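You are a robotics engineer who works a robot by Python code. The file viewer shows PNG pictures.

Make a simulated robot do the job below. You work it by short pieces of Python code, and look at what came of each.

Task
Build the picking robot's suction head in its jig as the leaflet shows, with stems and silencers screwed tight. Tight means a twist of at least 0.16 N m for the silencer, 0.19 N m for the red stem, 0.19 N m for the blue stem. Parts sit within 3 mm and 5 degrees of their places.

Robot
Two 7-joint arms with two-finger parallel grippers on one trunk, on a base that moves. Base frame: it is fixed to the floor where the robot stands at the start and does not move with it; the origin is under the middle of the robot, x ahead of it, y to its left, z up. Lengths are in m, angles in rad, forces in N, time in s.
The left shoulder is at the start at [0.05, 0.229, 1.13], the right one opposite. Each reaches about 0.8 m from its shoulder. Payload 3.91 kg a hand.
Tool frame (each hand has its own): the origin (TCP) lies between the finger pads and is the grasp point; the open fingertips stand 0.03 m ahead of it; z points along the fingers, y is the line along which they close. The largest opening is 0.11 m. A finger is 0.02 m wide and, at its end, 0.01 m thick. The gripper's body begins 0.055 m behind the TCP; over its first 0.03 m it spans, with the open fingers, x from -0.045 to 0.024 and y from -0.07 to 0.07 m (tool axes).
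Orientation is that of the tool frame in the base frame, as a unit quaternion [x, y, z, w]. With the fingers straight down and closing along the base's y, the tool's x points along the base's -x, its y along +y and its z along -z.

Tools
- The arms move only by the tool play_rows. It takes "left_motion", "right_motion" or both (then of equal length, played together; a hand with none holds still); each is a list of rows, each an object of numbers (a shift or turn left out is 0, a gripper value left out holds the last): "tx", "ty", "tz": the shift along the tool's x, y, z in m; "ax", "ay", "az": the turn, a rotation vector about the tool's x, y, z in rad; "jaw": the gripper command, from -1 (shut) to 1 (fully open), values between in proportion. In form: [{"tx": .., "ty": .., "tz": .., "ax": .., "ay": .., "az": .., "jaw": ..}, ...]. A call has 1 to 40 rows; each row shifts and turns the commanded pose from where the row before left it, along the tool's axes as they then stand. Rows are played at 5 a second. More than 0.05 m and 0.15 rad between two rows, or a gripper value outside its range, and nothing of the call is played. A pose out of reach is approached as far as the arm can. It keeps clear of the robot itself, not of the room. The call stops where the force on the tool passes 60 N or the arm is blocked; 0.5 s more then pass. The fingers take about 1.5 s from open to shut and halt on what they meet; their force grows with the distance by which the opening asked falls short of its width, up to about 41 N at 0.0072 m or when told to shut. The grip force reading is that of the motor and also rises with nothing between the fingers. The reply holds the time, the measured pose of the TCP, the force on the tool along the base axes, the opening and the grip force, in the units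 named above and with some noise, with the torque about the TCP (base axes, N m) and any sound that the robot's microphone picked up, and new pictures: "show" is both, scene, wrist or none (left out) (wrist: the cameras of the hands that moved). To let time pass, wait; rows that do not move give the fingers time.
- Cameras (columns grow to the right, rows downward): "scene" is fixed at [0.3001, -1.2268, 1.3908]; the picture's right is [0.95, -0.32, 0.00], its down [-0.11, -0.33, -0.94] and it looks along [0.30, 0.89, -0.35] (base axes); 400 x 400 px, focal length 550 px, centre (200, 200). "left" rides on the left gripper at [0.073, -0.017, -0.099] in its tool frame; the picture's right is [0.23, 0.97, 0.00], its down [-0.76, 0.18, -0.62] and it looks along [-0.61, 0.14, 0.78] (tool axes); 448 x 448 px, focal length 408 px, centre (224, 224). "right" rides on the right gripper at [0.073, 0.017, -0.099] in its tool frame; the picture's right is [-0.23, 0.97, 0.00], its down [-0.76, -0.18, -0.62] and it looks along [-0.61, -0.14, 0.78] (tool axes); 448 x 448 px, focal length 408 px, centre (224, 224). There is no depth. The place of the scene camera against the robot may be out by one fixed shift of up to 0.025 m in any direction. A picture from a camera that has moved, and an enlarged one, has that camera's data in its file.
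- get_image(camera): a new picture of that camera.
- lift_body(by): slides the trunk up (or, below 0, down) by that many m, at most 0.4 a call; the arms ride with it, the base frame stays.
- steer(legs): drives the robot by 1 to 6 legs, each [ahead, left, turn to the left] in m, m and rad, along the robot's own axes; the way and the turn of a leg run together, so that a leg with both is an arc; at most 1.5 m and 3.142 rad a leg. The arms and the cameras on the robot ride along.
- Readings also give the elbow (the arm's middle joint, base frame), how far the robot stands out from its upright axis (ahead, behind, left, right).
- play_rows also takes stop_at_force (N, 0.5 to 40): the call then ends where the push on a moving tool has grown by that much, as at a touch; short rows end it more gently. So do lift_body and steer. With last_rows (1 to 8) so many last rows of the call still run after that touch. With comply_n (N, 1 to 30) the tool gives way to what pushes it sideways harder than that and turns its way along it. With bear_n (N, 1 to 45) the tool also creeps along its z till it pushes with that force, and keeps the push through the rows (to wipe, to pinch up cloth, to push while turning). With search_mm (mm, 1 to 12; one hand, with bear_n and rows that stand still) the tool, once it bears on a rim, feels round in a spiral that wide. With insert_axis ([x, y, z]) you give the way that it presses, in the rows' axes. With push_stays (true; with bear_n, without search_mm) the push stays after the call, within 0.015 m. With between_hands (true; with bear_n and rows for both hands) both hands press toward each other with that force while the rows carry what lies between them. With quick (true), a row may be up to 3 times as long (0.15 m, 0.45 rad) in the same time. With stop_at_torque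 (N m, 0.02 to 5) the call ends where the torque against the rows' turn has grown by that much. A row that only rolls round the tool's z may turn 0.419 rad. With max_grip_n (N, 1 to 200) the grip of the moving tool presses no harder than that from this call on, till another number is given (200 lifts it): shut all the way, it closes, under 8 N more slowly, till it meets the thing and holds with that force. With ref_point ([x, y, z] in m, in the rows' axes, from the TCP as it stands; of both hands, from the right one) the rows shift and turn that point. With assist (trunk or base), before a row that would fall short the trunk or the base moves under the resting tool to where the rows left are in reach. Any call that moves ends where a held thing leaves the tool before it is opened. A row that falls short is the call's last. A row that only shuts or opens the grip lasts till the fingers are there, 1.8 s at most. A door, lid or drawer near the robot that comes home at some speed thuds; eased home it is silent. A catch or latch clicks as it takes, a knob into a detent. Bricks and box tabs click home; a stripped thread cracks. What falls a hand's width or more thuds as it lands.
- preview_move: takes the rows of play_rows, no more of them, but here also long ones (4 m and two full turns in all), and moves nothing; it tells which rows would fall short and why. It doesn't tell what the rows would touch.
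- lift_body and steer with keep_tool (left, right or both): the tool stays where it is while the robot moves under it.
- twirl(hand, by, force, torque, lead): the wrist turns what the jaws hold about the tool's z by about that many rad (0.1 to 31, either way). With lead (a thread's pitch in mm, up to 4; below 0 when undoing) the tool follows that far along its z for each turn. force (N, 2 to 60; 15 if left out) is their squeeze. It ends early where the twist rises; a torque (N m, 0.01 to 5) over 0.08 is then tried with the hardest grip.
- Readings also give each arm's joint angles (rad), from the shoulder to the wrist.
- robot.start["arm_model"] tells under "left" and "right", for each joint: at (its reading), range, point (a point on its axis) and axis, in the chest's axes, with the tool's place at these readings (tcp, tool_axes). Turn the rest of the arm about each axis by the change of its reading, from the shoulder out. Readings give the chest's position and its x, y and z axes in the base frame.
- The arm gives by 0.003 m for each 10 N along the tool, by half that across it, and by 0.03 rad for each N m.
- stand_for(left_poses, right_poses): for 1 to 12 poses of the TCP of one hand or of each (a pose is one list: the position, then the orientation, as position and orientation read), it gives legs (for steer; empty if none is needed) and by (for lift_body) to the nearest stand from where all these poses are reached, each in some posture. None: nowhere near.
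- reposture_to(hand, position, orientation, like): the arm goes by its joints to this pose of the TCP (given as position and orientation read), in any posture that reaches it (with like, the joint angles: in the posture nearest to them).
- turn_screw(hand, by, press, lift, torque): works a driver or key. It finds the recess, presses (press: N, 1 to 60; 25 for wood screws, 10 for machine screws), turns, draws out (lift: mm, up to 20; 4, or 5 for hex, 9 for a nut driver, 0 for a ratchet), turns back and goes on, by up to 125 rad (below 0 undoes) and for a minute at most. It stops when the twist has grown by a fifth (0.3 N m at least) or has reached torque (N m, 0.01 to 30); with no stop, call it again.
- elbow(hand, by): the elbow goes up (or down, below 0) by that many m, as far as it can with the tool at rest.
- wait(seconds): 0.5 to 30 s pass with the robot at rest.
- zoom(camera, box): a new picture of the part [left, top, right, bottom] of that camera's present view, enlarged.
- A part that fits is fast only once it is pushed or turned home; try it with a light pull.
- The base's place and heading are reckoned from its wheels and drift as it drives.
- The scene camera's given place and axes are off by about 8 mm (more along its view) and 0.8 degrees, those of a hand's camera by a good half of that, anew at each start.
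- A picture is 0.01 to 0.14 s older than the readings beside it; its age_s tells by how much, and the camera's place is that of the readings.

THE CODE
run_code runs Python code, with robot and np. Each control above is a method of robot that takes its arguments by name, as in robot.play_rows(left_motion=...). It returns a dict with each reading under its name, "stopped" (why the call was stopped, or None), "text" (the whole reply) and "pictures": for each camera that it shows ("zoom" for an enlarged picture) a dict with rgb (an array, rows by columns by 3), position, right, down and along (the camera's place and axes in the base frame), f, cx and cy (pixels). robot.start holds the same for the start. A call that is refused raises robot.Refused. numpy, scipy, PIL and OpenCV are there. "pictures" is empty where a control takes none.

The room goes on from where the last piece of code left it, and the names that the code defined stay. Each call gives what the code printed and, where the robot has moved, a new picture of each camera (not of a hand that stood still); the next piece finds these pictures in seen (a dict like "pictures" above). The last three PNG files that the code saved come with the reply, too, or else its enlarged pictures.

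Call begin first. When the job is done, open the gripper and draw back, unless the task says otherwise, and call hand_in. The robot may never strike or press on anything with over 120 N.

Request:
begin()

```text
The code runs in /workdir/runs/start0.
clock: 0.0
left_position: [0.1949, 0.4483, 1.0523]
left_orientation: [0.0, 1.0, 0.0, 0.0]
left_ft_force: [0.1, -0.5, 0.5]
left_torque: [-0.01, 0.0, 0.04]
left_finger_gap: 0.1099
left_finger_force: 0.0
left_joint angles: [2.098, -0.232, 1.478, 2.295, 1.044, 1.391, 1.101]
left_elbow: [0.3118, 0.1774, 1.2842]
right_position: [0.4059, -0.0941, 1.1255]
right_orientation: [0.0, 1.0, 0.0, 0.001]
right_ft_force: [-0.2, -0.7, 0.7]
right_torque: [0.01, 0.01, 0.01]
right_finger_gap: 0.1098
right_finger_force: 0.0
right_joint angles: [1.789, 0.49, -1.241, 1.744, -1.286, 1.955, -1.799]
right_elbow: [0.324, -0.3593, 1.1961]
trunk travel left (down, up): [-0.35, 0.153]
robot x, y, heading: [0.0007, 0.0006, -0.0]
stands out: [0.451, 0.295, 0.52, 0.424]
chest position: [-0.0012, -0.0005, 1.1302]
chest axes: [[1.0, 0.0, 0.0], [0.0, 1.0, 0.0], [0.0, 0.0, 1.0]]
at 0 s; pictures: scene, right, left
```

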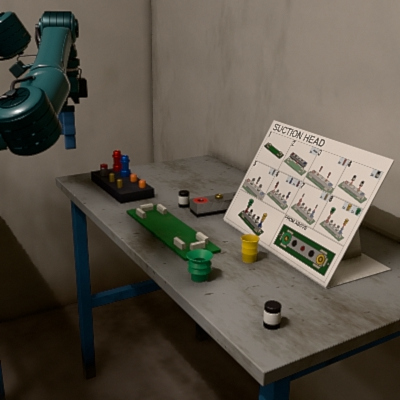

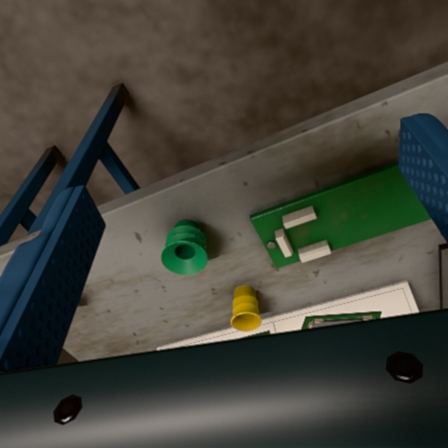

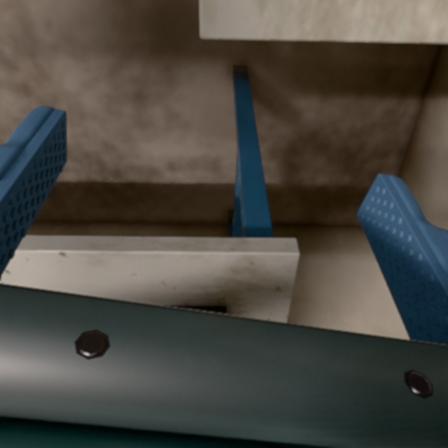

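```python
from PIL import Image
import numpy as np
print(robot.start.keys())
print(robot.start['arm_model'])
def sv(p,name,scale=1):
    im=Image.fromarray(np.asarray(p['rgb']).astype(np.uint8))
    if scale!=1: im=im.resize((int(im.width*scale),int(im.height*scale)),Image.LANCZOS)
    im.save(name)
r=robot.zoom(camera='scene',box=[220,115,400,295]); z=r['pictures']['zoom']; print(z['rgb'].shape); sv(z,'a.png',2)
r=robot.zoom(camera='scene',box=[80,135,240,295]); z=r['pictures']['zoom']; sv(z,'b.png',2)
print({k:v for k,v in z.items() if k!='rgb'})
```

```text
dict_keys(['stopped', 'text', 'clock', 'left_position', 'left_orientation', 'left_ft_force', 'left_torque', 'left_finger_gap', 'left_finger_force', 'left_joint angles', 'left_elbow', 'right_position', 'right_orientation', 'right_ft_force', 'right_torque', 'right_finger_gap', 'right_finger_force', 'right_joint angles', 'right_elbow', 'trunk travel left (down, up)', 'robot x, y, heading', 'stands out', 'chest position', 'chest axes', 'pictures', 'arm_model'])
{'left': {'at': [2.09736, -0.23143, 1.47847, 2.29563, 1.04371, 1.39085, 1.1013], 'range': [[-1.15192, 2.96706], [-0.40143, 2.56563], [-2.56563, 2.56563], [0.03491, 2.51327], [-2.86234, 2.86234], [-2.00713, 2.00713], [-3.00197, 3.00197]], 'point': [[0.05, 0.1646, 0.0], [0.05, 0.229, 0.0], [0.1283, 0.2077, 0.0455], [0.3139, 0.1773, 0.1555], [0.2858, 0.2709, 0.1483], [0.195, 0.45, 0.1118], [0.195, 0.45, 0.0568]], 'axis': [[0.0, -1.0, 0.0], [-0.5026, 0.0, 0.8645], [-0.8415, 0.2294, -0.4892], [-0.5187, -0.0897, 0.8502], [0.4448, -0.8776, 0.1788], [-0.8919, -0.4521, -0.0002], [0.0, -0.0003, 1.0]], 'slides': [False, False, False, False, False, False, False], 'tcp': [0.195, 0.45, -0.0782], 'tool_axes': [[-1.0, 0.0003, 0.0], [0.0003, 1.0, 0.0003], [0.0, 0.0003, -1.0]]},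 'right': {'at': [1.78966, 0.48991, -1.24023, 1.74289, -1.28701, 1.95442, -1.79996], 'range': [[-1.15192, 2.96706], [-0.40143, 2.56563], [-2.56563, 2.56563], [0.03491, 2.51327], [-2.86234, 2.86234], [-2.00713, 2.00713], [-3.00197, 3.00197]], 'point': [[0.05, -0.1646, 0.0], [0.05, -0.229, 0.0], [0.1301, -0.2728, 0.0178], [0.3243, -0.3582, 0.0676], [0.3628, -0.2779, 0.1088], [0.4059, -0.0938, 0.1852], [0.4059, -0.0937, 0.1302]], 'axis': [[0.0, -1.0, 0.0], [0.2171, 0.0, -0.9762], [0.8613, -0.4706, 0.1915], [-0.3544, -0.2863, 0.8902], [0.2112, 0.9029, 0.3745], [-0.9737, 0.2277, 0.0001], [-0.0001, 0.0002, -1.0]], 'slides': [False, False, False, False, False, False, False], 'tcp': [0.4059, -0.0937, -0.0048], 'tool_axes': [[-1.0, 0.0005, 0.0001], [0.0005, 1.0, 0.0002], [-0.0001, 0.0002, -1.0]]}}
(400, 400, 3)
{'position': array([ 0.3001, -1.2268,  1.3908]), 'right': array([ 0.9465, -0.3228,  0.    ]), 'down': array([-0.1133, -0.3321, -0.9364]), 'along': array([ 0.3023,  0.8863, -0.3509]), 'f': 1373.7, 'cx': 300.0, 'cy': 162.5, 'age_s': 0.064}
at 0 s; pictures: a.png, b.png
```

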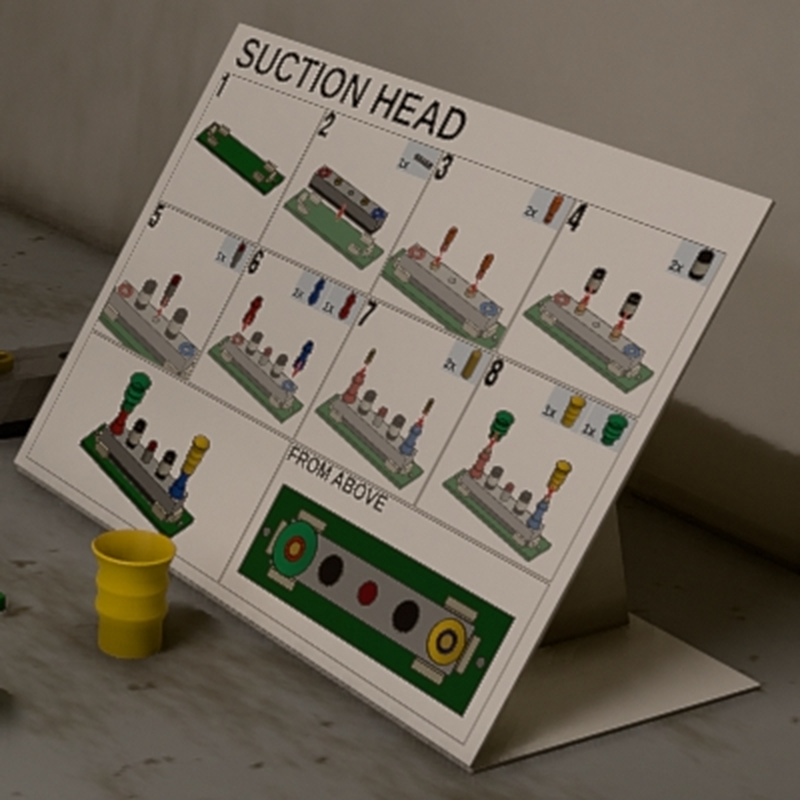

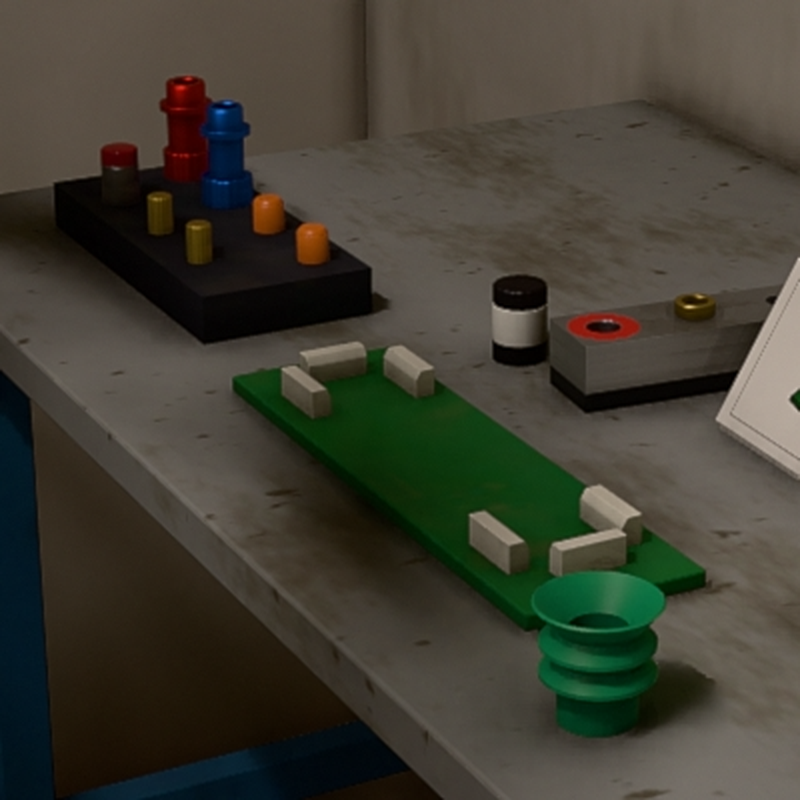

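```python
def zz(cam,box,name=None,scale=2):
    z=robot.zoom(camera=cam,box=box)['pictures']['zoom']
    if name: sv(z,name,scale)
    return z
zz('scene',[255,130,325,200],'a.png');zz('scene',[300,140,385,225],'b.png');zz('scene',[230,160,300,230],'c.png')
```

```text
at 0 s; pictures: a.png, b.png, c.png
```

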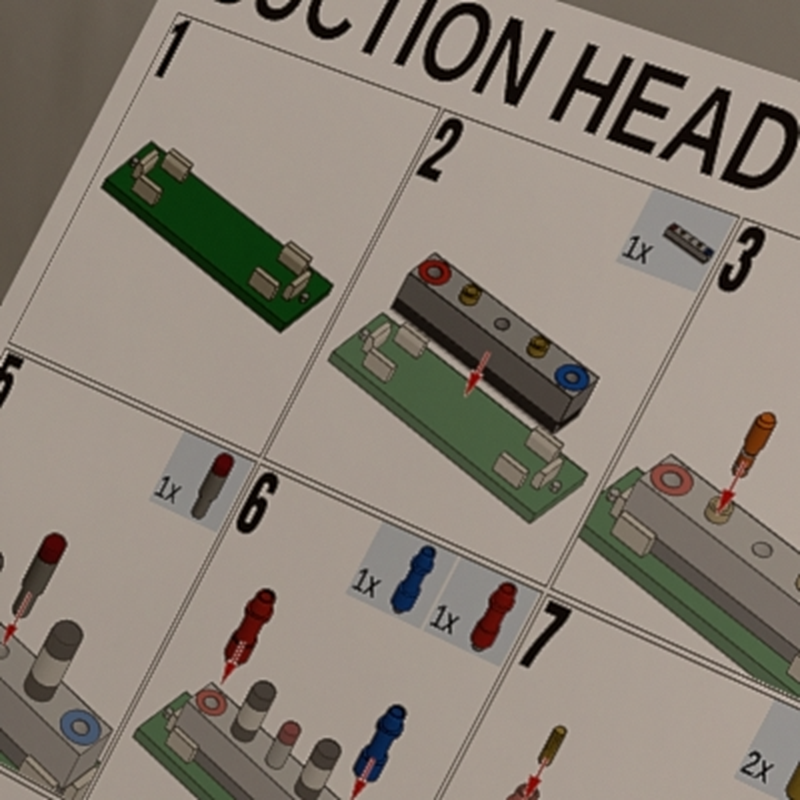

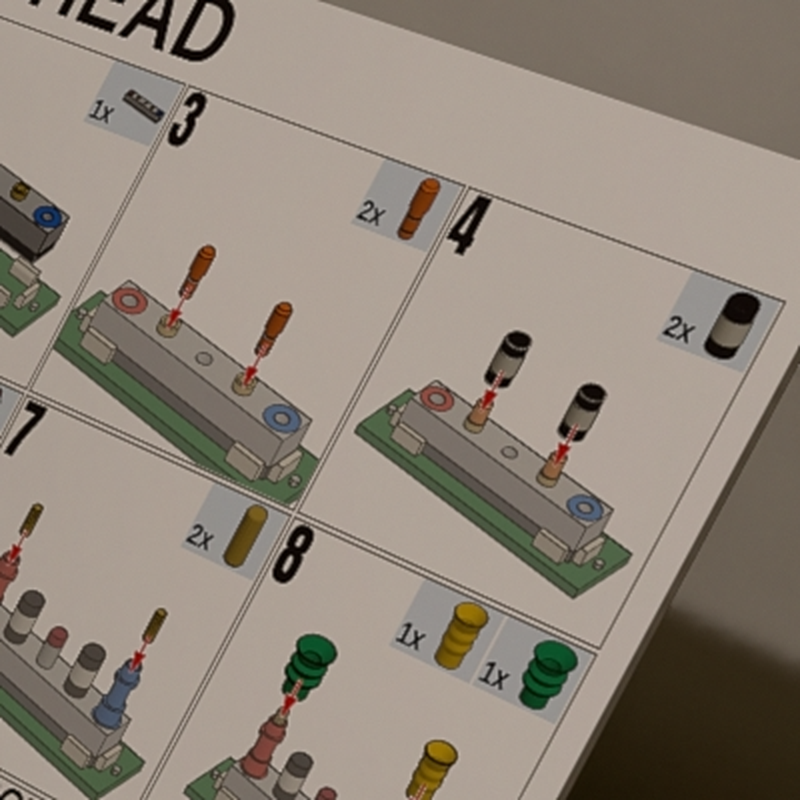

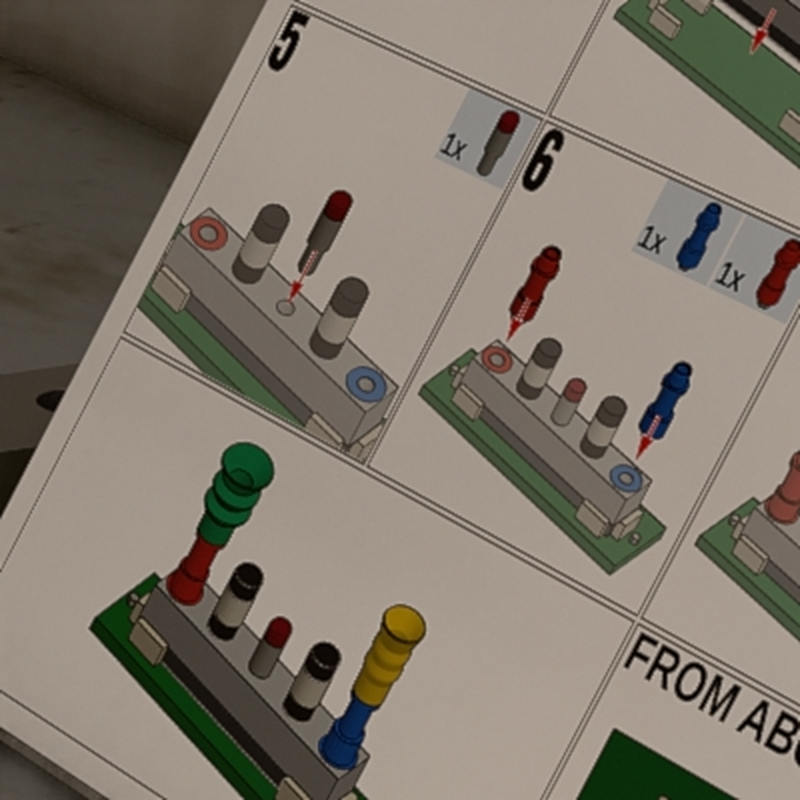

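```python
zz('scene',[285,180,355,250],'a.png');zz('scene',[268,213,338,283],'b.png');zz('scene',[222,180,288,246],'c.png')
```

```text
at 0 s; pictures: a.png, b.png, c.png
```

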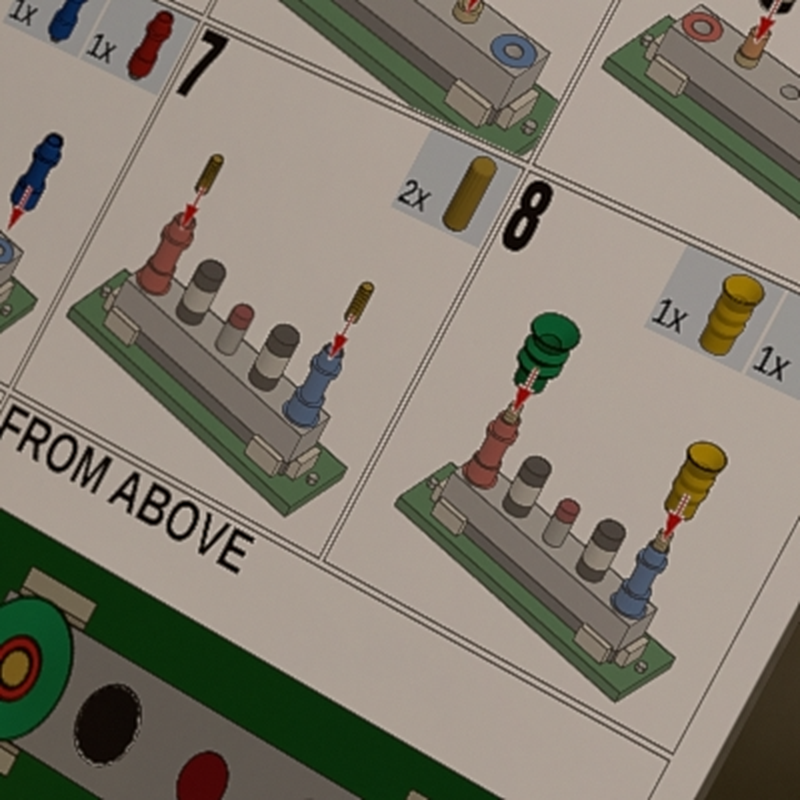

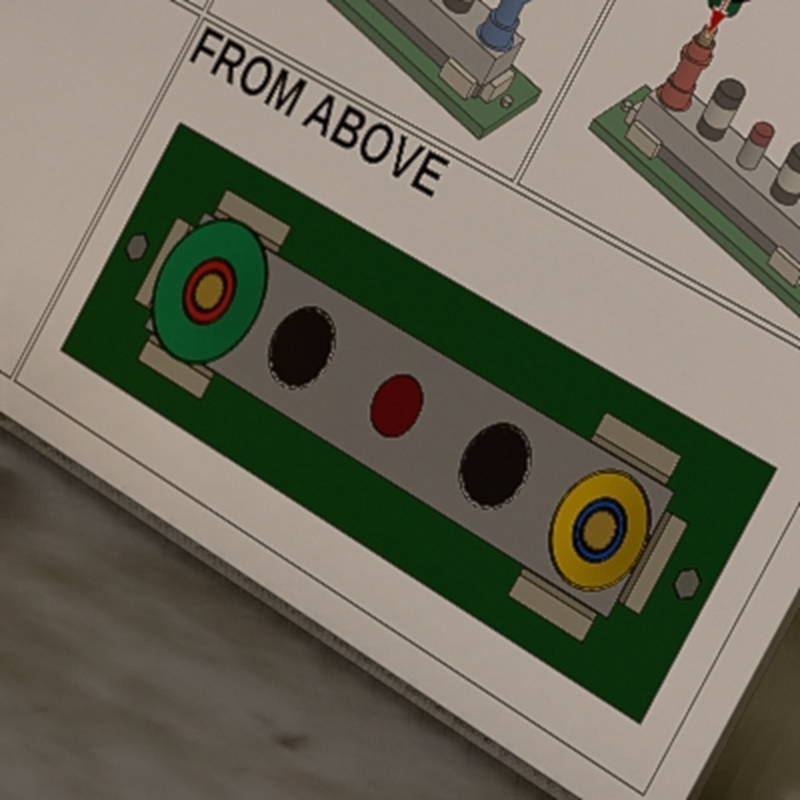

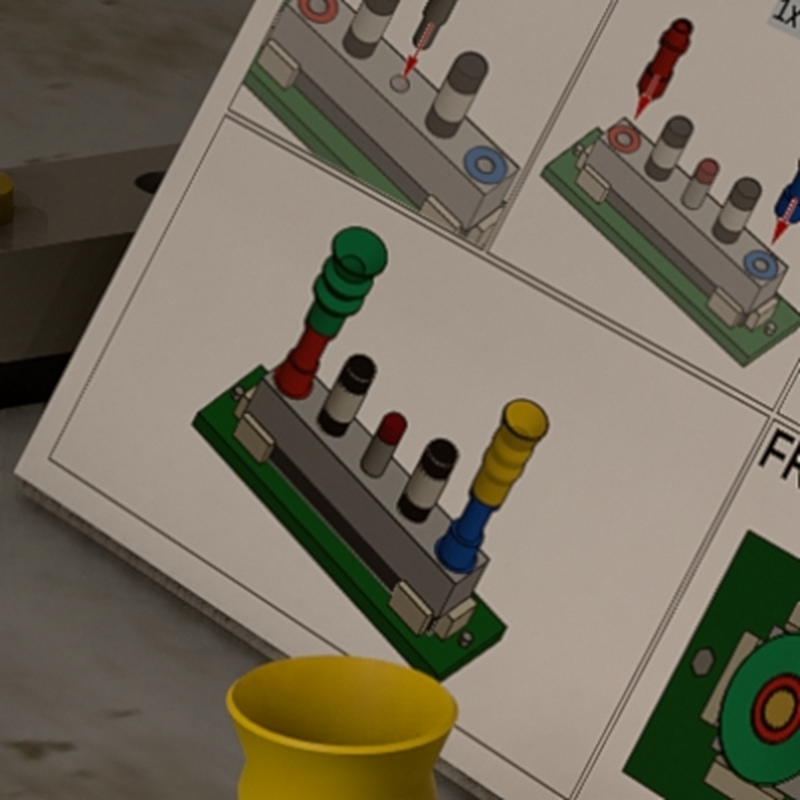

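```python
from scipy.spatial.transform import Rotation as R
import cv2
def ray(p,u,v):
    d=np.array(p['along'])+np.array(p['right'])*(u-p['cx'])/p['f']+np.array(p['down'])*(v-p['cy'])/p['f']
    return np.array(p['position'],float),d/np.linalg.norm(d)
def onz(p,u,v,z):
    o,d=ray(p,u,v); return o+d*(z-o[2])/d[2]
def proj(p,X):
    X=np.asarray(X,float)-np.array(p['position'])
    w=X@np.array(p['along'])
    return np.stack([p['cx']+p['f']*(X@np.array(p['right']))/w,p['cy']+p['f']*(X@np.array(p['down']))/w],-1)
def tri(*obs):
    A=np.zeros((3,3));b=np.zeros(3);rs=[]
    for p,u,v in obs:
        o,d=ray(p,u,v);M=np.eye(3)-np.outer(d,d);A+=M;b+=M@o;rs.append((o,M))
    X=np.linalg.solve(A,b)
    return X,[round(float(np.linalg.norm(M@(X-o))),4) for o,M in rs]
np.set_printoptions(precision=4,suppress=True)
S0=robot.start['pictures']['scene'];R0=robot.start['pictures']['right'];L0=robot.start['pictures']['left']
print({k:v for k,v in R0.items() if k!='rgb'})
print('green top',tri((S0,199.6,255.3),(R0,184.5,257)))
print('yellow top',tri((S0,250,238.5),(R0,245.5,321.5)))
print('jig corner',tri((S0,185.5,258),(R0,250,216)))
print('jig corner',tri((S0,221,249),(R0,276,268)))
zt=0.76
```

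```text
{'position': array([ 0.3326, -0.076 ,  1.2243]), 'right': array([ 0.2277,  0.9737, -0.0002]), 'down': array([ 0.7628, -0.1783,  0.6217]), 'along': array([ 0.6053, -0.1417, -0.7833]), 'f': 408.2, 'cx': 224.0, 'cy': 224.0, 'age_s': 0.076}
green top (array([ 0.6513, -0.2008,  0.8575]), [0.003, 0.003])
yellow top (array([ 0.7917, -0.1529,  0.8564]), [0.0026, 0.0026])
jig corner (array([ 0.6446, -0.1156,  0.8108]), [0.0019, 0.0019])
jig corner (array([ 0.7412, -0.0974,  0.8118]), [0.0028, 0.0028])
at 0 s; pictures: none, as the robot has not moved
```

```python
zt=0.803
for n,(u,v) in dict(tabNL=(56,178),tabNR=(265,372),tabFL=(210,155),jigNL=(126.5,213),jigFL=(156,207),jigNR=(185.5,261),jigFR=(221,252),trayNR=(121,203),trayFR=(154,197),trayNL=(91,179),sil1=(184,206),sil2=(272,327),manNR=(197,217),manNL=(190,211),leafL=(224,220),leafR=(326,288),green=(200,279),yel=(249,262)).items():
    print(n,onz(S0,u,v,zt))
print(tri((S0,274,120),(S0,274.1,120)) if 0 else '')
zz('scene',[85,140,165,220],'a.png');zz('scene',[170,165,245,240],'b.png');zz('scene',[180,225,300,345],'c.png')
```

```text
tabNL [0.4104 0.619  0.803 ]
tabNR [ 0.6458 -0.5476  0.803 ]
tabFL [1.0049 0.7187 0.803 ]
jigNL [0.5727 0.2253 0.803 ]
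jigFL [0.6647 0.2441 0.803 ]
jigNR [ 0.6422 -0.1181  0.803 ]
jigFR [ 0.7384 -0.1     0.803 ]
trayNR [0.5735 0.3102 0.803 ]
trayFR [0.6803 0.3288 0.803 ]
trayNL [0.5219 0.5696 0.803 ]
sil1 [0.7453 0.2252 0.803 ]
sil2 [ 0.7147 -0.4319  0.803 ]
manNR [0.7545 0.1315 0.803 ]
manNL [0.7498 0.1813 0.803 ]
leafL [0.8185 0.0864 0.803 ]
leafR [ 0.8883 -0.3359  0.803 ]
green [ 0.6464 -0.2116  0.803 ]
yel [ 0.7815 -0.171   0.803 ]
at 0 s; pictures: a.png, b.png, c.png
```

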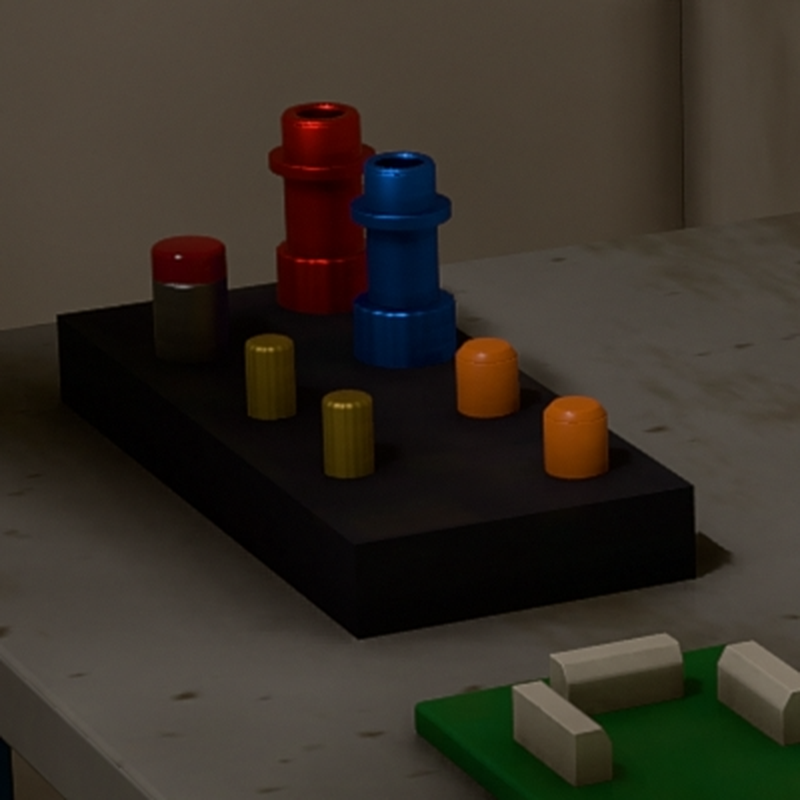

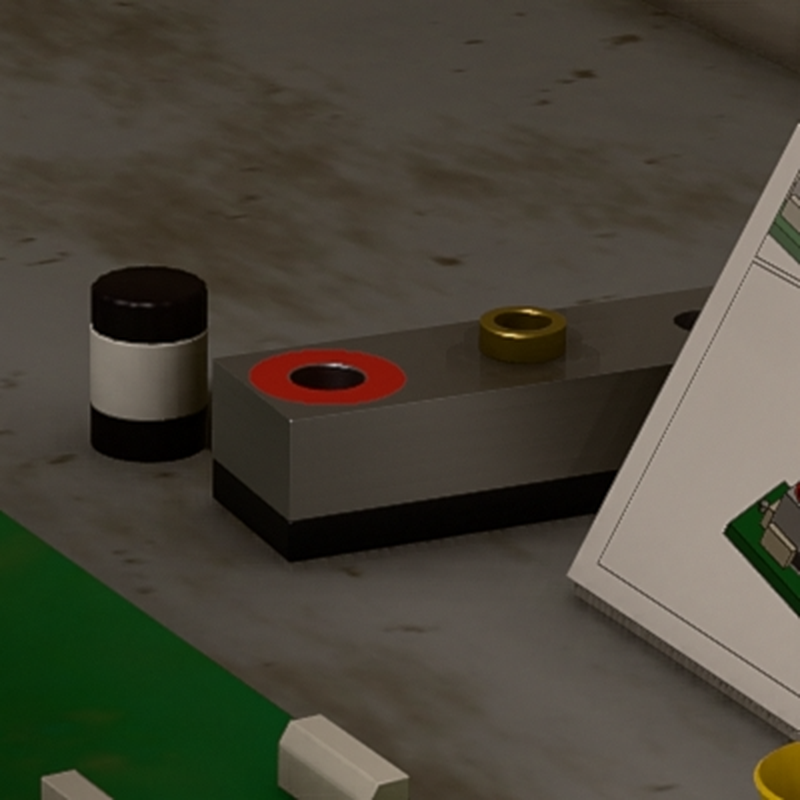

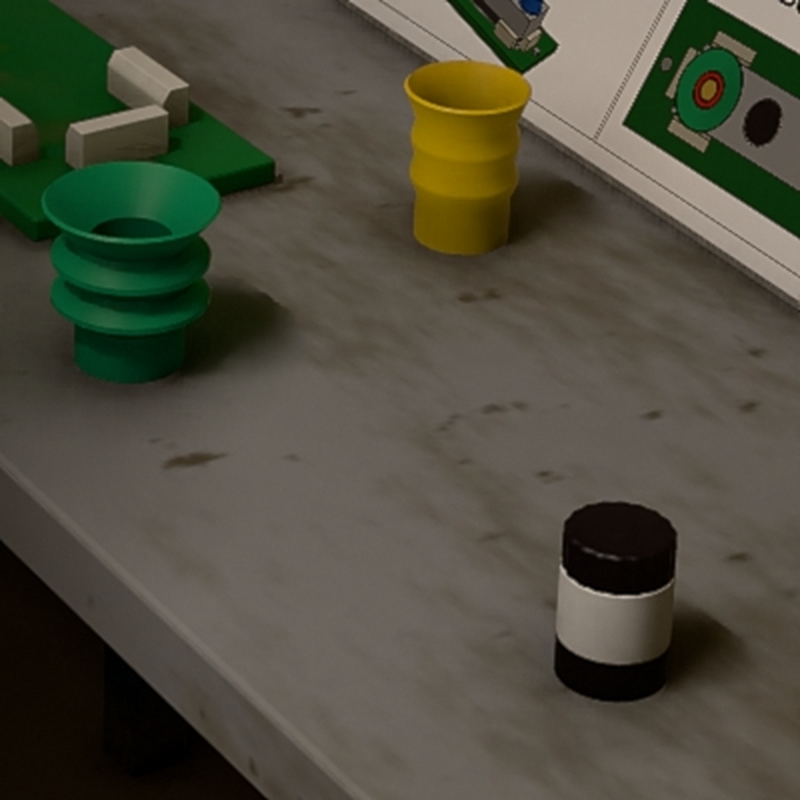

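```python
print(L0['position'])
for z in (0.8,0.5,0.3,0.0):
    print(z,onz(L0,200,38,z),onz(L0,447,42,z),onz(L0,200,0,z))
print('table corner',onz(L0,297,238,0.78),onz(L0,299,254,0.803),'leg foot',onz(L0,240,66,0))
ST={'last':robot.start}
def rd(r=None):
    if r is None: r=ST['last']
    ST['last']=r; return r
def pose(h,r=None):
    r=r or ST['last']
    return np.array(r[h+'_position'],float),R.from_quat(r[h+'_orientation'])
def down(yaw_deg=0,pitch_deg=0):
    # yaw about base z; pitch>0 leans the fingers forward (away from the camera side)
    return R.from_euler('z',yaw_deg,degrees=True)*R.from_euler('y',-pitch_deg,degrees=True)*R.from_quat([0,1,0,0])
def mkrows(p0,r0,p1,r1,step=0.04,astep=0.13,n=None):
    p0=np.array(p0,float);p1=np.array(p1,float)
    rv=(r0.inv()*r1).as_rotvec()
    if n is None: n=int(max(1,np.ceil(np.linalg.norm(p1-p0)/step-1e-9),np.ceil(np.linalg.norm(rv)/astep-1e-9)))
    rows=[];rc=r0
    for i in range(n):
        t=rc.inv().apply((p1-p0)/n);a=rv/n
        rows.append(dict(tx=float(t[0]),ty=float(t[1]),tz=float(t[2]),ax=float(a[0]),ay=float(a[1]),az=float(a[2])))
        rc=rc*R.from_rotvec(a)
    return rows
def brief(h,r=None):
    r=r or ST['last'];p,o=pose(h,r)
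    e=(o*R.from_quat([0,1,0,0]).inv()).as_euler('ZYX',degrees=True)
    print(h,'t',r['clock'],'p',p,'ypr',np.round(e,1),'F',r[h+'_ft_force'],'T',r[h+'_torque'],'gap',r[h+'_finger_gap'],'gf',r[h+'_finger_force'],'stop',r['stopped'])
print(robot.stand_for(left_poses=[[0.885,0.18,0.83]+list(down(11.4+90).as_quat()),[0.655,0.06,0.86]+list(down(11.4).as_quat())])['text'])
print(robot.stand_for(left_poses=[[0.885,0.18,0.83]+list(down(11.4).as_quat()),[0.655,0.06,0.86]+list(down(11.4+90).as_quat())])['text'])
print(robot.stand_for(left_poses=[[0.885,0.18,0.83]+list(down(11.4).as_quat()),[0.655,0.06,0.86]+list(down(11.4-90).as_quat())])['text'])
```

```text
[0.1227 0.4314 1.1498]
0.8 [0.2126 0.4326 0.8   ] [0.1703 0.6277 0.8   ] [0.1859 0.4274 0.8   ]
0.5 [0.2896 0.4336 0.5   ] [0.211  0.7961 0.5   ] [0.24  0.424 0.5  ]
0.3 [0.341  0.4343 0.3   ] [0.2382 0.9083 0.3   ] [0.2762 0.4217 0.3   ]
0.0 [0.4181 0.4353 0.    ] [0.279  1.0767 0.    ] [0.3303 0.4183 0.    ]
table corner [0.4111 0.588  0.78  ] [0.4157 0.5887 0.803 ] leg foot [0.4642 0.5564 0.    ]
legs: [[0.375, 0.0, 0.0]]
by: 0.0
legs: [[0.375, 0.0, 0.0]]
by: 0.0
legs: [[0.375, 0.0, 0.0]]
by: 0.0
at 0 s; pictures: scene
```

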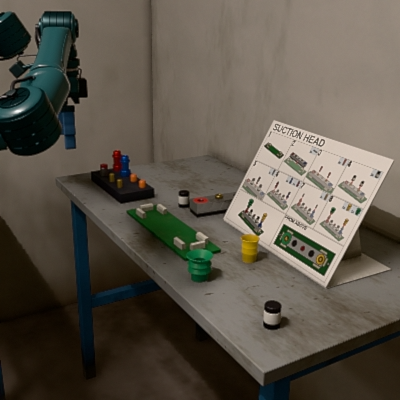

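```python
def mv(h,p=None,o=None,step=0.04,astep=0.13,jaw=None,show='none',**kw):
    p0,o0=pose(h)
    p1=p0 if p is None else np.array(p,float); o1=o0 if o is None else o
    rows=mkrows(p0,o0,p1,o1,step,astep)
    if jaw is not None:
        for r_ in rows: r_['jaw']=jaw
    for i in range(0,len(rows),40):
        r=rd(robot.play_rows(**{h+'_motion':rows[i:i+40]},show=show,**kw))
        if r['stopped']: break
    return r
def prev(h,p,o):
    p0,o0=pose(h)
    return robot.preview_move(**{h+'_motion':mkrows(p0,o0,p,o,0.06,0.2)})['text']
print(prev('left',[0.2,0.45,1.12],down(0,-40)))
r=mv('left',[0.2,0.45,1.12],down(0,-40));print(r['text']);brief('left')
```

```text
every row is in reach
clock: 1.7
left_position: [0.2006, 0.451, 1.121]
left_orientation: [0.001, 0.94, 0.002, -0.341]
left_ft_force: [-0.2, 0.3, -0.3]
left_torque: [-0.01, 0.0, -0.03]
left_finger_gap: 0.1099
left_finger_force: 0.1
left_joint angles: [1.836, -0.304, 1.375, 1.946, 0.539, 1.607, 1.377]
left_elbow: [0.3404, 0.1542, 1.2127]
right_position: [0.4057, -0.0941, 1.1255]
right_orientation: [0.0, 1.0, 0.0, 0.001]
right_ft_force: [0.0, 0.5, -0.2]
right_torque: [0.02, 0.0, -0.04]
right_finger_gap: 0.1098
right_finger_force: 0.0
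right_joint angles: [1.789, 0.49, -1.241, 1.744, -1.288, 1.955, -1.799]
right_elbow: [0.324, -0.3593, 1.1961]
left joints allow a turn about the tool's z of: [5.585, -2.094]
trunk travel left (down, up): [-0.35, 0.153]
robot x, y, heading: [0.0007, 0.0006, -0.0]
stands out: [0.451, 0.295, 0.521, 0.424]
chest position: [-0.0013, -0.0005, 1.1303]
chest axes: [[1.0, 0.0, 0.0001], [0.0, 1.0, 0.0], [-0.0001, 0.0, 1.0]]
left t 1.7 p [0.2006 0.451  1.121 ] ypr [-0.  39.9  0.2] F [-0.2, 0.3, -0.3] T [-0.01, 0.0, -0.03] gap 0.1099 gf 0.1 stop None
at 2 s; pictures: scene, left
```

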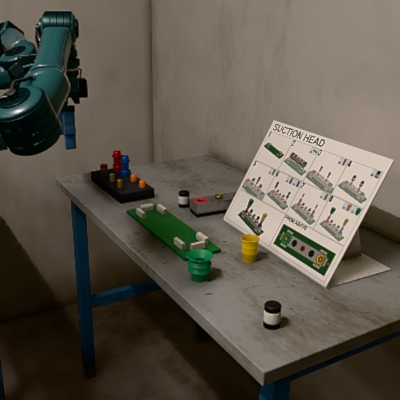

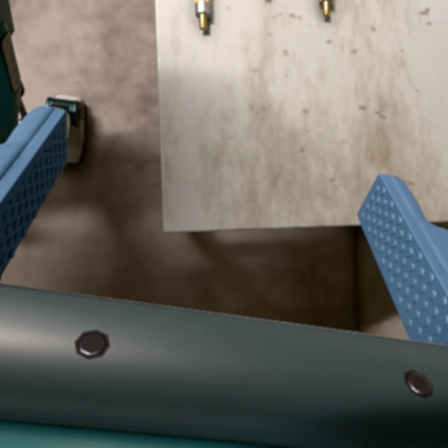

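```python
L1=seen['left']
print(tri((L0,200,38),(L1,164,231)))
print(prev('left',[0.12,0.5,1.15],down(0,-62)))
r=mv('left',[0.12,0.5,1.15],down(0,-62));brief('left')
```

```text
(array([0.2111, 0.433 , 0.8057]), [0.0005, 0.0005])
every row is in reach
left t 2.8 p [0.1196 0.502  1.1474] ypr [-0.2 62.  -0.5] F [-0.1, -0.1, 1.1] T [-0.02, 0.01, -0.03] gap 0.1099 gf 0.0 stop None
at 3 s; pictures: scene, left
```

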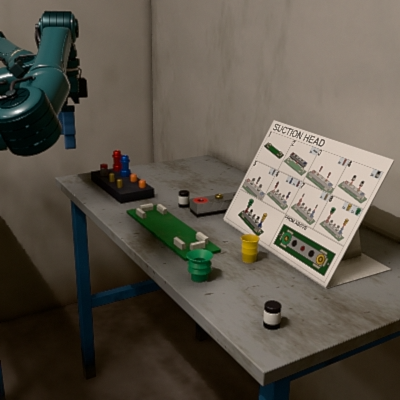

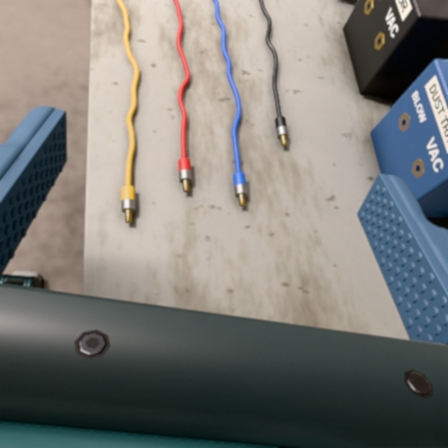

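```python
print(prev('left',[0.33,0.25,1.13],down(0,0)))
r=mv('left',[0.33,0.25,1.13],down(0,0));brief('left')
r=rd(robot.steer(legs=[[0.16,0,0],[0,-0.02,0.199]]));print(r['text'])
```

```text
left hand would fall short: row 4, 5, 6 (row 4: the arm would meet the robot's body; short by 0.023 m and 0.087 rad; another posture of the arm reaches the last pose; with assist the robot looks for a place from which the rows are in reach)
left t 6.0 p [0.2454 0.3496 1.1372] ypr [-0.1 24.7 -0. ] F [-0.4, -0.2, 0.2] T [0.02, 0.0, -0.01] gap 0.1099 gf 0.1 stop None
clock: 8.4
left_position: [0.3326, 0.3699, 1.1362]
left_orientation: [-0.095, 0.971, -0.022, -0.216]
left_ft_force: [-0.2, -0.6, 0.4]
left_torque: [-0.02, 0.0, 0.02]
left_finger_gap: 0.1099
left_finger_force: 0.1
left_joint angles: [2.953, -0.257, 2.508, 2.053, 0.054, 1.442, 2.459]
left_elbow: [0.247, 0.1627, 1.4274]
right_position: [0.5744, -0.0353, 1.1251]
right_orientation: [-0.097, 0.995, 0.001, 0.001]
right_ft_force: [1.0, -1.1, -0.6]
right_torque: [0.0, 0.04, 0.0]
right_finger_gap: 0.1098
right_finger_force: 0.0
right_joint angles: [1.789, 0.49, -1.241, 1.744, -1.288, 1.955, -1.799]
right_elbow: [0.5454, -0.3111, 1.198]
trunk travel left (down, up): [-0.35, 0.153]
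robot x, y, heading: [0.1578, -0.021, 0.195]
stands out: [0.451, 0.295, 0.42, 0.424]
chest position: [0.1582, -0.0194, 1.131]
chest axes: [[0.9814, 0.1921, -0.0002], [-0.1921, 0.9814, -0.0001], [0.0001, 0.0001, 1.0]]
at 8 s; pictures: scene, right, left
```

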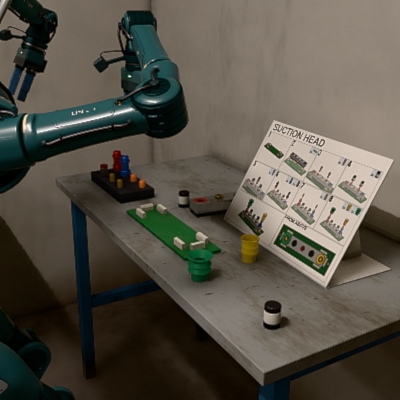

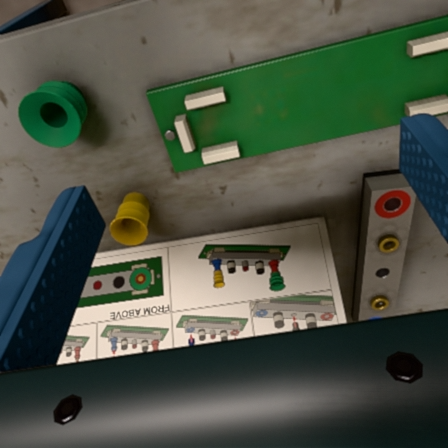

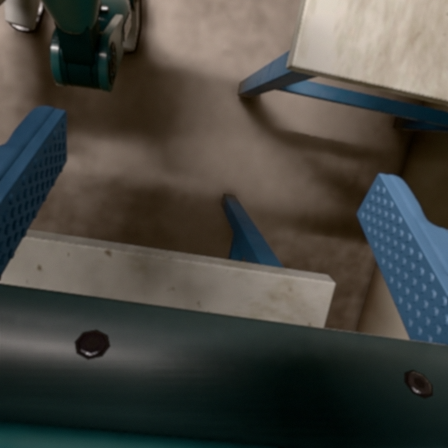

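```python
AM=robot.start['arm_model']
def fk(h,q,r=None,full=False):
    r=r or ST['last'];m=AM[h]
    Rm=np.eye(3);t=np.zeros(3);pts=[]
    for i in range(7):
        a=np.array(m['axis'][i]);a=a/np.linalg.norm(a);c=np.array(m['point'][i])
        pts.append(Rm@c+t)
        Ri=R.from_rotvec(a*(q[i]-m['at'][i])).as_matrix()
        t=Rm@(c-Ri@c)+t;Rm=Rm@Ri
    p=Rm@np.array(m['tcp'])+t;O=Rm@np.array(m['tool_axes']).T
    C=np.array(r['chest axes']).T;c0=np.array(r['chest position'])
    if full: return C@p+c0,R.from_matrix(C@O),[C@x+c0 for x in pts]
    return C@p+c0,R.from_matrix(C@O)
for h in('left','right'):
    p,o=fk(h,ST['last'][h+'_joint angles']);print(p,o.as_quat(),ST['last'][h+'_position'],ST['last'][h+'_orientation'])
from scipy.optimize import least_squares
QN={'left':np.array([1.6,0.6,1.2,1.7,1.2,1.6,1.0]),'right':np.array([1.6,0.6,-1.2,1.7,-1.2,1.6,-1.0])}
def ik(h,p,o,q0=None,w=0.003,r=None):
    rg=np.array(AM[h]['range']);q0=QN[h] if q0 is None else np.array(q0)
    def f(q):
        a,b=fk(h,q,r);return np.r_[(a-p),0.3*(b*o.inv()).as_rotvec(),w*(q-q0)*np.array([1,1,1,1,1,1,0.1])]
    s=least_squares(f,np.clip(q0,rg[:,0]+0.06,rg[:,1]-0.06),bounds=(rg[:,0]+0.05,rg[:,1]-0.05))
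    return s.x,float(np.linalg.norm(s.fun[:6]))
TH=11.3
q,e=ik('left',np.array([0.5,0.33,1.08]),down(TH));print(q,e,fk('left',q,full=True)[2][3])
R1=seen['right'];print(R1['position'])
for n,(a,b) in dict(c1=((250,216),(147,92)),c2=((276,268),(175,172)),green=((184.5,257),(50,120)),yel=((245.5,321.5),(129,232))).items():
    print(n,tri((R0,*a),(R1,*b)))
```

```text
[0.3319 0.3711 1.137 ] [-0.0942  0.9716 -0.0216 -0.2162] [0.3326, 0.3699, 1.1362] [-0.095, 0.971, -0.022, -0.216]
[ 0.5745 -0.0336  1.1256] [-0.096   0.9954 -0.0009 -0.    ] [0.5744, -0.0353, 1.1251] [-0.097, 0.995, 0.001, 0.001]
[ 1.8516 -0.3514  1.4786  1.495   1.303   1.9571  1.9593] 0.12116677846790509 [0.4606 0.1835 1.2152]
[ 0.4998 -0.0314  1.2236]
c1 (array([ 0.6568, -0.1175,  0.7984]), [0.0008, 0.0008])
c2 (array([ 0.7517, -0.098 ,  0.8056]), [0.0004, 0.0004])
green (array([ 0.6608, -0.2042,  0.8521]), [0.0011, 0.0011])
yel (array([ 0.8072, -0.1553,  0.8478]), [0.0005, 0.0005])
at 8 s; pictures: none, as the robot has not moved
```

```python
r=rd(robot.lift_body(by=0.12));print(r['chest position'],r['stands out'],r['trunk travel left (down, up)'])
U=np.array([np.cos(np.radians(TH)),np.sin(np.radians(TH)),0]);V=np.array([-U[1],U[0],0]);Z=np.array([0,0,1.])
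def uv(u,v,z): return U*u+V*v+Z*z
def touv(p): return np.array([np.dot(p,U),np.dot(p,V),p[2]])
rng=np.random.default_rng(0)
def ikm(h,p,o,r=None,n=6,q0=None):
    best=None;rg=np.array(AM[h]['range'])
    for i in range(n):
        qq=(QN[h] if q0 is None else np.array(q0))+(rng.normal(0,0.5,7) if i else 0)
        q,e=ik(h,np.array(p),o,qq,0.001,r)
        m=np.min(np.minimum(q-rg[:,0],rg[:,1]-q))
        sc=-e*100+min(m,0.4)
        if best is None or sc>best[0]: best=(sc,q,e,m)
        if e<1e-3 and m>0.3:break
    return best[1:]
def fake(u,v,z): return {'chest axes':[U,V,Z],'chest position':uv(u,v,z)}
for bu,bz in((0.3,1.25),(0.3,1.15),(0.33,1.15)):
  f=fake(bu,-0.07,bz);print('stand',bu,bz)
  for n,h,p,y in [('man','left',(0.9,0,0.83),0),('jigc','left',(0.66,-0.07,0.85),-90),('jigR','left',(0.66,-0.18,0.98),-90),('jigL','left',(0.66,0.04,0.98),-90),('tray','left',(0.68,0.38,0.85),0),('sil2','right',(0.62,-0.565,0.84),0),('jigL r','right',(0.66,0.04,1.0),90)]:
    q,e,m=ikm(h,uv(*p),down(TH+y),f);print(n,np.round(q,2),round(e,3),round(m,2),touv(fk(h,q,f,True)[2][3]))
```

```text
[0.158, -0.0202, 1.1426] [0.451, 0.295, 0.42, 0.424] [-0.364, 0.139]
stand 0.3 1.25
man [ 1.4  -0.35  2.52  0.58  0.87  0.92  2.95] 0.055 0.05 [0.638  0.0633 1.1836]
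jigc [ 1.07 -0.35  2.52  0.08  0.62  1.3   1.86] 0.179 0.05 [0.6009 0.0633 1.0938]
jigR [ 1.35 -0.35  2.52  0.08  0.88  1.6   1.84] 0.25 0.05 [0.6347 0.0633 1.1708]
jigL [-0.02 -0.35 -0.23  2.12  2.72  1.96  1.57] 0.081 0.05 [0.3645 0.048  0.9602]
tray [ 1.53 -0.1   2.23  1.62  1.66  0.91  1.57] 0.0 0.3 [0.6593 0.144  1.225 ]
sil2 [ 1.29  1.46 -2.01  1.67 -1.7   0.86 -2.88] 0.0 0.13 [ 0.3968 -0.6053  1.2274]
jigL r [ 0.96 -0.15 -1.15  1.53 -2.26  1.96  2.95] 0.01 0.05 [ 0.6031 -0.2353  1.0814]
stand 0.3 1.15
man [ 1.58 -0.35  2.52  0.61  0.86  1.13  2.95] 0.062 0.05 [0.6452 0.0633 1.136 ]
jigc [ 1.8   0.11 -2.17  1.9  -1.57  0.96 -2.95] 0.018 0.05 [0.6545 0.1768 1.2089]
jigR [ 1.6  -0.05 -1.54  1.65 -1.57  1.6  -2.95] 0.025 0.05 [0.6583 0.1226 1.1602]
jigL [ 2.41 -0.35  2.52  2.09  1.1   1.11  0.4 ] 0.185 0.05 [0.5597 0.0633 1.3583]
tray [ 0.93 -0.26  1.22  1.79  2.16  1.83  1.8 ] 0.0 0.15 [0.5981 0.0986 0.9731]
sil2 [ 0.51  1.66 -0.97  1.86 -1.63  1.11 -2.9 ] 0.0 0.1 [ 0.3547 -0.6093  1.1645]
jigL r [ 1.59 -0.06 -1.47  1.65 -1.57  1.67 -2.95] 0.026 0.05 [ 0.6582 -0.2614  1.159 ]
stand 0.33 1.15
man [ 1.57 -0.35  2.52  0.62  0.86  1.16  2.95] 0.073 0.05 [0.6751 0.0633 1.1344]
jigc [ 1.88 -0.35  2.52  1.89  1.49  1.17  0.22] 0.279 0.05 [0.6658 0.0633 1.2253]
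jigR [ 1.57 -0.07 -1.51  1.68 -1.57  1.63 -2.95] 0.006 0.05 [0.688  0.1189 1.1514]
jigL [-0.18 -0.35 -0.42  2.42  2.59  1.96  1.56] 0.15 0.05 [0.3453 0.0447 0.8633]
tray [ 1.58 -0.26  1.94  1.9   1.69  1.22  1.48] 0.0 0.14 [0.6846 0.0982 1.1447]
sil2 [ 1.21  1.73 -1.66  1.94 -1.69  1.13 -2.91] 0.0 0.09 [ 0.3517 -0.6082  1.1587]
jigL r [ 2.34 -0.24 -2.12  1.66 -0.69  0.96  2.95] 0.0 0.05 [ 0.5995 -0.2074  1.3499]
at 9 s; pictures: scene, right, left
```

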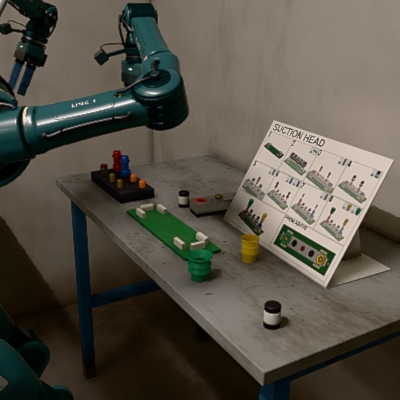

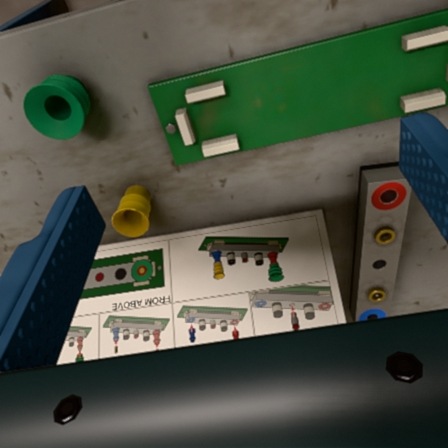

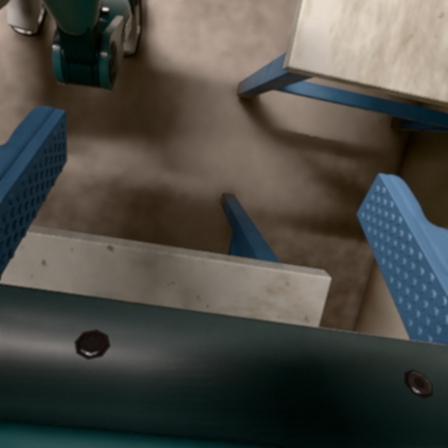

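```python
print(r['text'])
def ikm(h,p,o,r=None,q0=None,w=0.002):
    best=None;rg=np.array(AM[h]['range'])
    for q7 in (0,-2,2):
        qq=(QN[h] if q0 is None else np.array(q0)).copy();qq[6]=q7
        q,e=ik(h,np.array(p),o,qq,w,r)
        m=np.min(np.minimum(q-rg[:,0],rg[:,1]-q))
        sc=-e*100+min(m,0.4)-0.05*np.linalg.norm((q-qq)[:6])
        if best is None or sc>best[0]: best=(sc,q,e,m)
    return best[1:]
QN={'left':np.array([1.3,0.7,1.4,1.5,1.3,1.3,0.0]),'right':np.array([1.3,0.7,-1.4,1.5,-1.3,1.3,0.0])}
for bu,bz in((0.3,1.25),(0.3,1.15),(0.33,1.15)):
  f=fake(bu,-0.07,bz);print('stand',bu,bz)
  for n,h,p,y in [('man','left',(0.9,0,0.83),180),('jigc','left',(0.66,-0.07,0.85),90),('jigR','left',(0.66,-0.18,0.98),90),('jigL','left',(0.66,0.04,0.98),90),('tray','left',(0.68,0.38,0.85),180),('sil2','right',(0.62,-0.565,0.84),180),('jigL r','right',(0.66,0.04,1.0),-90)]:
    q,e,m=ikm(h,uv(*p),down(TH+y),f);print(n,np.round(q,2),round(e,3),round(m,2),touv(fk(h,q,f,True)[2][3]))
```

```text
clock: 9.4
left_position: [0.3316, 0.3694, 1.1524]
left_orientation: [-0.094, 0.972, -0.021, -0.216]
left_ft_force: [0.1, 0.0, 1.4]
left_torque: [-0.03, -0.02, 0.02]
left_finger_gap: 0.1099
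left_finger_force: 0.1
left_joint angles: [2.957, -0.258, 2.506, 2.046, 0.052, 1.452, 2.457]
left_elbow: [0.246, 0.1623, 1.4366]
right_position: [0.5754, -0.035, 1.1421]
right_orientation: [-0.096, 0.995, 0.001, 0.001]
right_ft_force: [0.7, 0.6, 0.0]
right_torque: [0.04, 0.03, -0.02]
right_finger_gap: 0.1098
right_finger_force: 0.1
right_joint angles: [1.796, 0.489, -1.239, 1.737, -1.283, 1.958, -1.801]
right_elbow: [0.5466, -0.3102, 1.2122]
trunk travel left (down, up): [-0.364, 0.139]
robot x, y, heading: [0.1579, -0.0211, 0.195]
stands out: [0.451, 0.295, 0.42, 0.424]
chest position: [0.158, -0.0202, 1.1426]
chest axes: [[0.9813, 0.1925, 0.0002], [-0.1925, 0.9813, 0.0001], [-0.0002, -0.0001, 1.0]]
stops so far: 1
stopped: the arm was blocked (arm near the robot's body); the commanded pose is now the measured one
stand 0.3 1.25
man [ 1.17 -0.33  1.58  0.14  1.48  1.17  0.21] 0.005 0.07 [0.6266 0.0782 1.134 ]
jigc [ 1.07 -0.35  2.52  0.08  0.62  1.3  -1.28] 0.179 0.05 [0.6009 0.0633 1.0938]
jigR [ 1.35 -0.35  2.52  0.08  0.88  1.6  -1.3 ] 0.25 0.05 [0.6347 0.0633 1.1708]
jigL [ 2.06 -0.35  2.52  1.98  1.38  1.05 -2.89] 0.184 0.05 [0.6183 0.0633 1.374 ]
tray [ 1.31 -0.22  1.95  1.62  1.87  1.16 -1.51] 0.0 0.18 [0.6446 0.1088 1.165 ]
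sil2 [ 0.99  1.47 -1.68  1.67 -1.72  0.89  0.26] 0.0 0.84 [ 0.3909 -0.6055  1.2205]
jigL r [ 1.48 -0.06 -1.67  1.55 -1.66  1.47  0.06] 0.0 0.34 [ 0.6567 -0.2591  1.2214]
stand 0.3 1.15
man [ 1.46 -0.35  2.52  0.28  0.62  1.27  0.19] 0.019 0.05 [0.6412 0.0633 1.0999]
jigc [ 1.29 -0.35  2.52  0.08  0.71  1.58 -1.28] 0.214 0.05 [0.6292 0.0633 1.0532]
jigR [ 1.61 -0.35  2.52  0.08  0.95  1.84 -1.23] 0.26 0.05 [0.6455 0.0633 1.1464]
jigL [ 2.41 -0.35  2.52  2.09  1.1   1.11 -2.75] 0.185 0.05 [0.5596 0.0633 1.3583]
tray [ 1.45 -0.29  1.8   1.79  1.74  1.35 -1.54] 0.0 0.11 [0.6501 0.0892 1.1102]
sil2 [ 1.14  1.64 -1.56  1.86 -1.67  1.16  0.24] 0.0 0.66 [ 0.3483 -0.6096  1.1509]
jigL r [ 1.67 -0.06 -1.54  1.56 -1.47  1.6   0.06] 0.0 0.34 [ 0.6568 -0.2606  1.1803]
stand 0.33 1.15
man [ 1.43 -0.35  2.52  0.24  0.61  1.32  0.22] 0.044 0.05 [0.67   0.0633 1.0929]
jigc [ 1.88 -0.35  2.52  1.89  1.49  1.17 -2.93] 0.279 0.05 [0.6658 0.0633 1.2254]
jigR [ 2.38 -0.35  2.52  2.46  1.46  1.26  2.95] 0.376 0.05 [0.5947 0.0633 1.3531]
jigL [ 2.51 -0.35  2.52  2.33  1.18  1.02 -2.95] 0.185 0.05 [0.5676 0.0633 1.3783]
tray [ 1.46 -0.29  1.82  1.9   1.77  1.34 -1.64] 0.0 0.11 [0.6799 0.0879 1.1113]
sil2 [ 1.13  1.73 -1.59  1.94 -1.68  1.12  0.23] 0.0 0.57 [ 0.3534 -0.6083  1.1623]
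jigL r [ 1.67 -0.06 -1.53  1.66 -1.47  1.59  0.15] 0.0 0.34 [ 0.6866 -0.2594  1.1811]
at 9 s; pictures: none, as the robot has not moved
```

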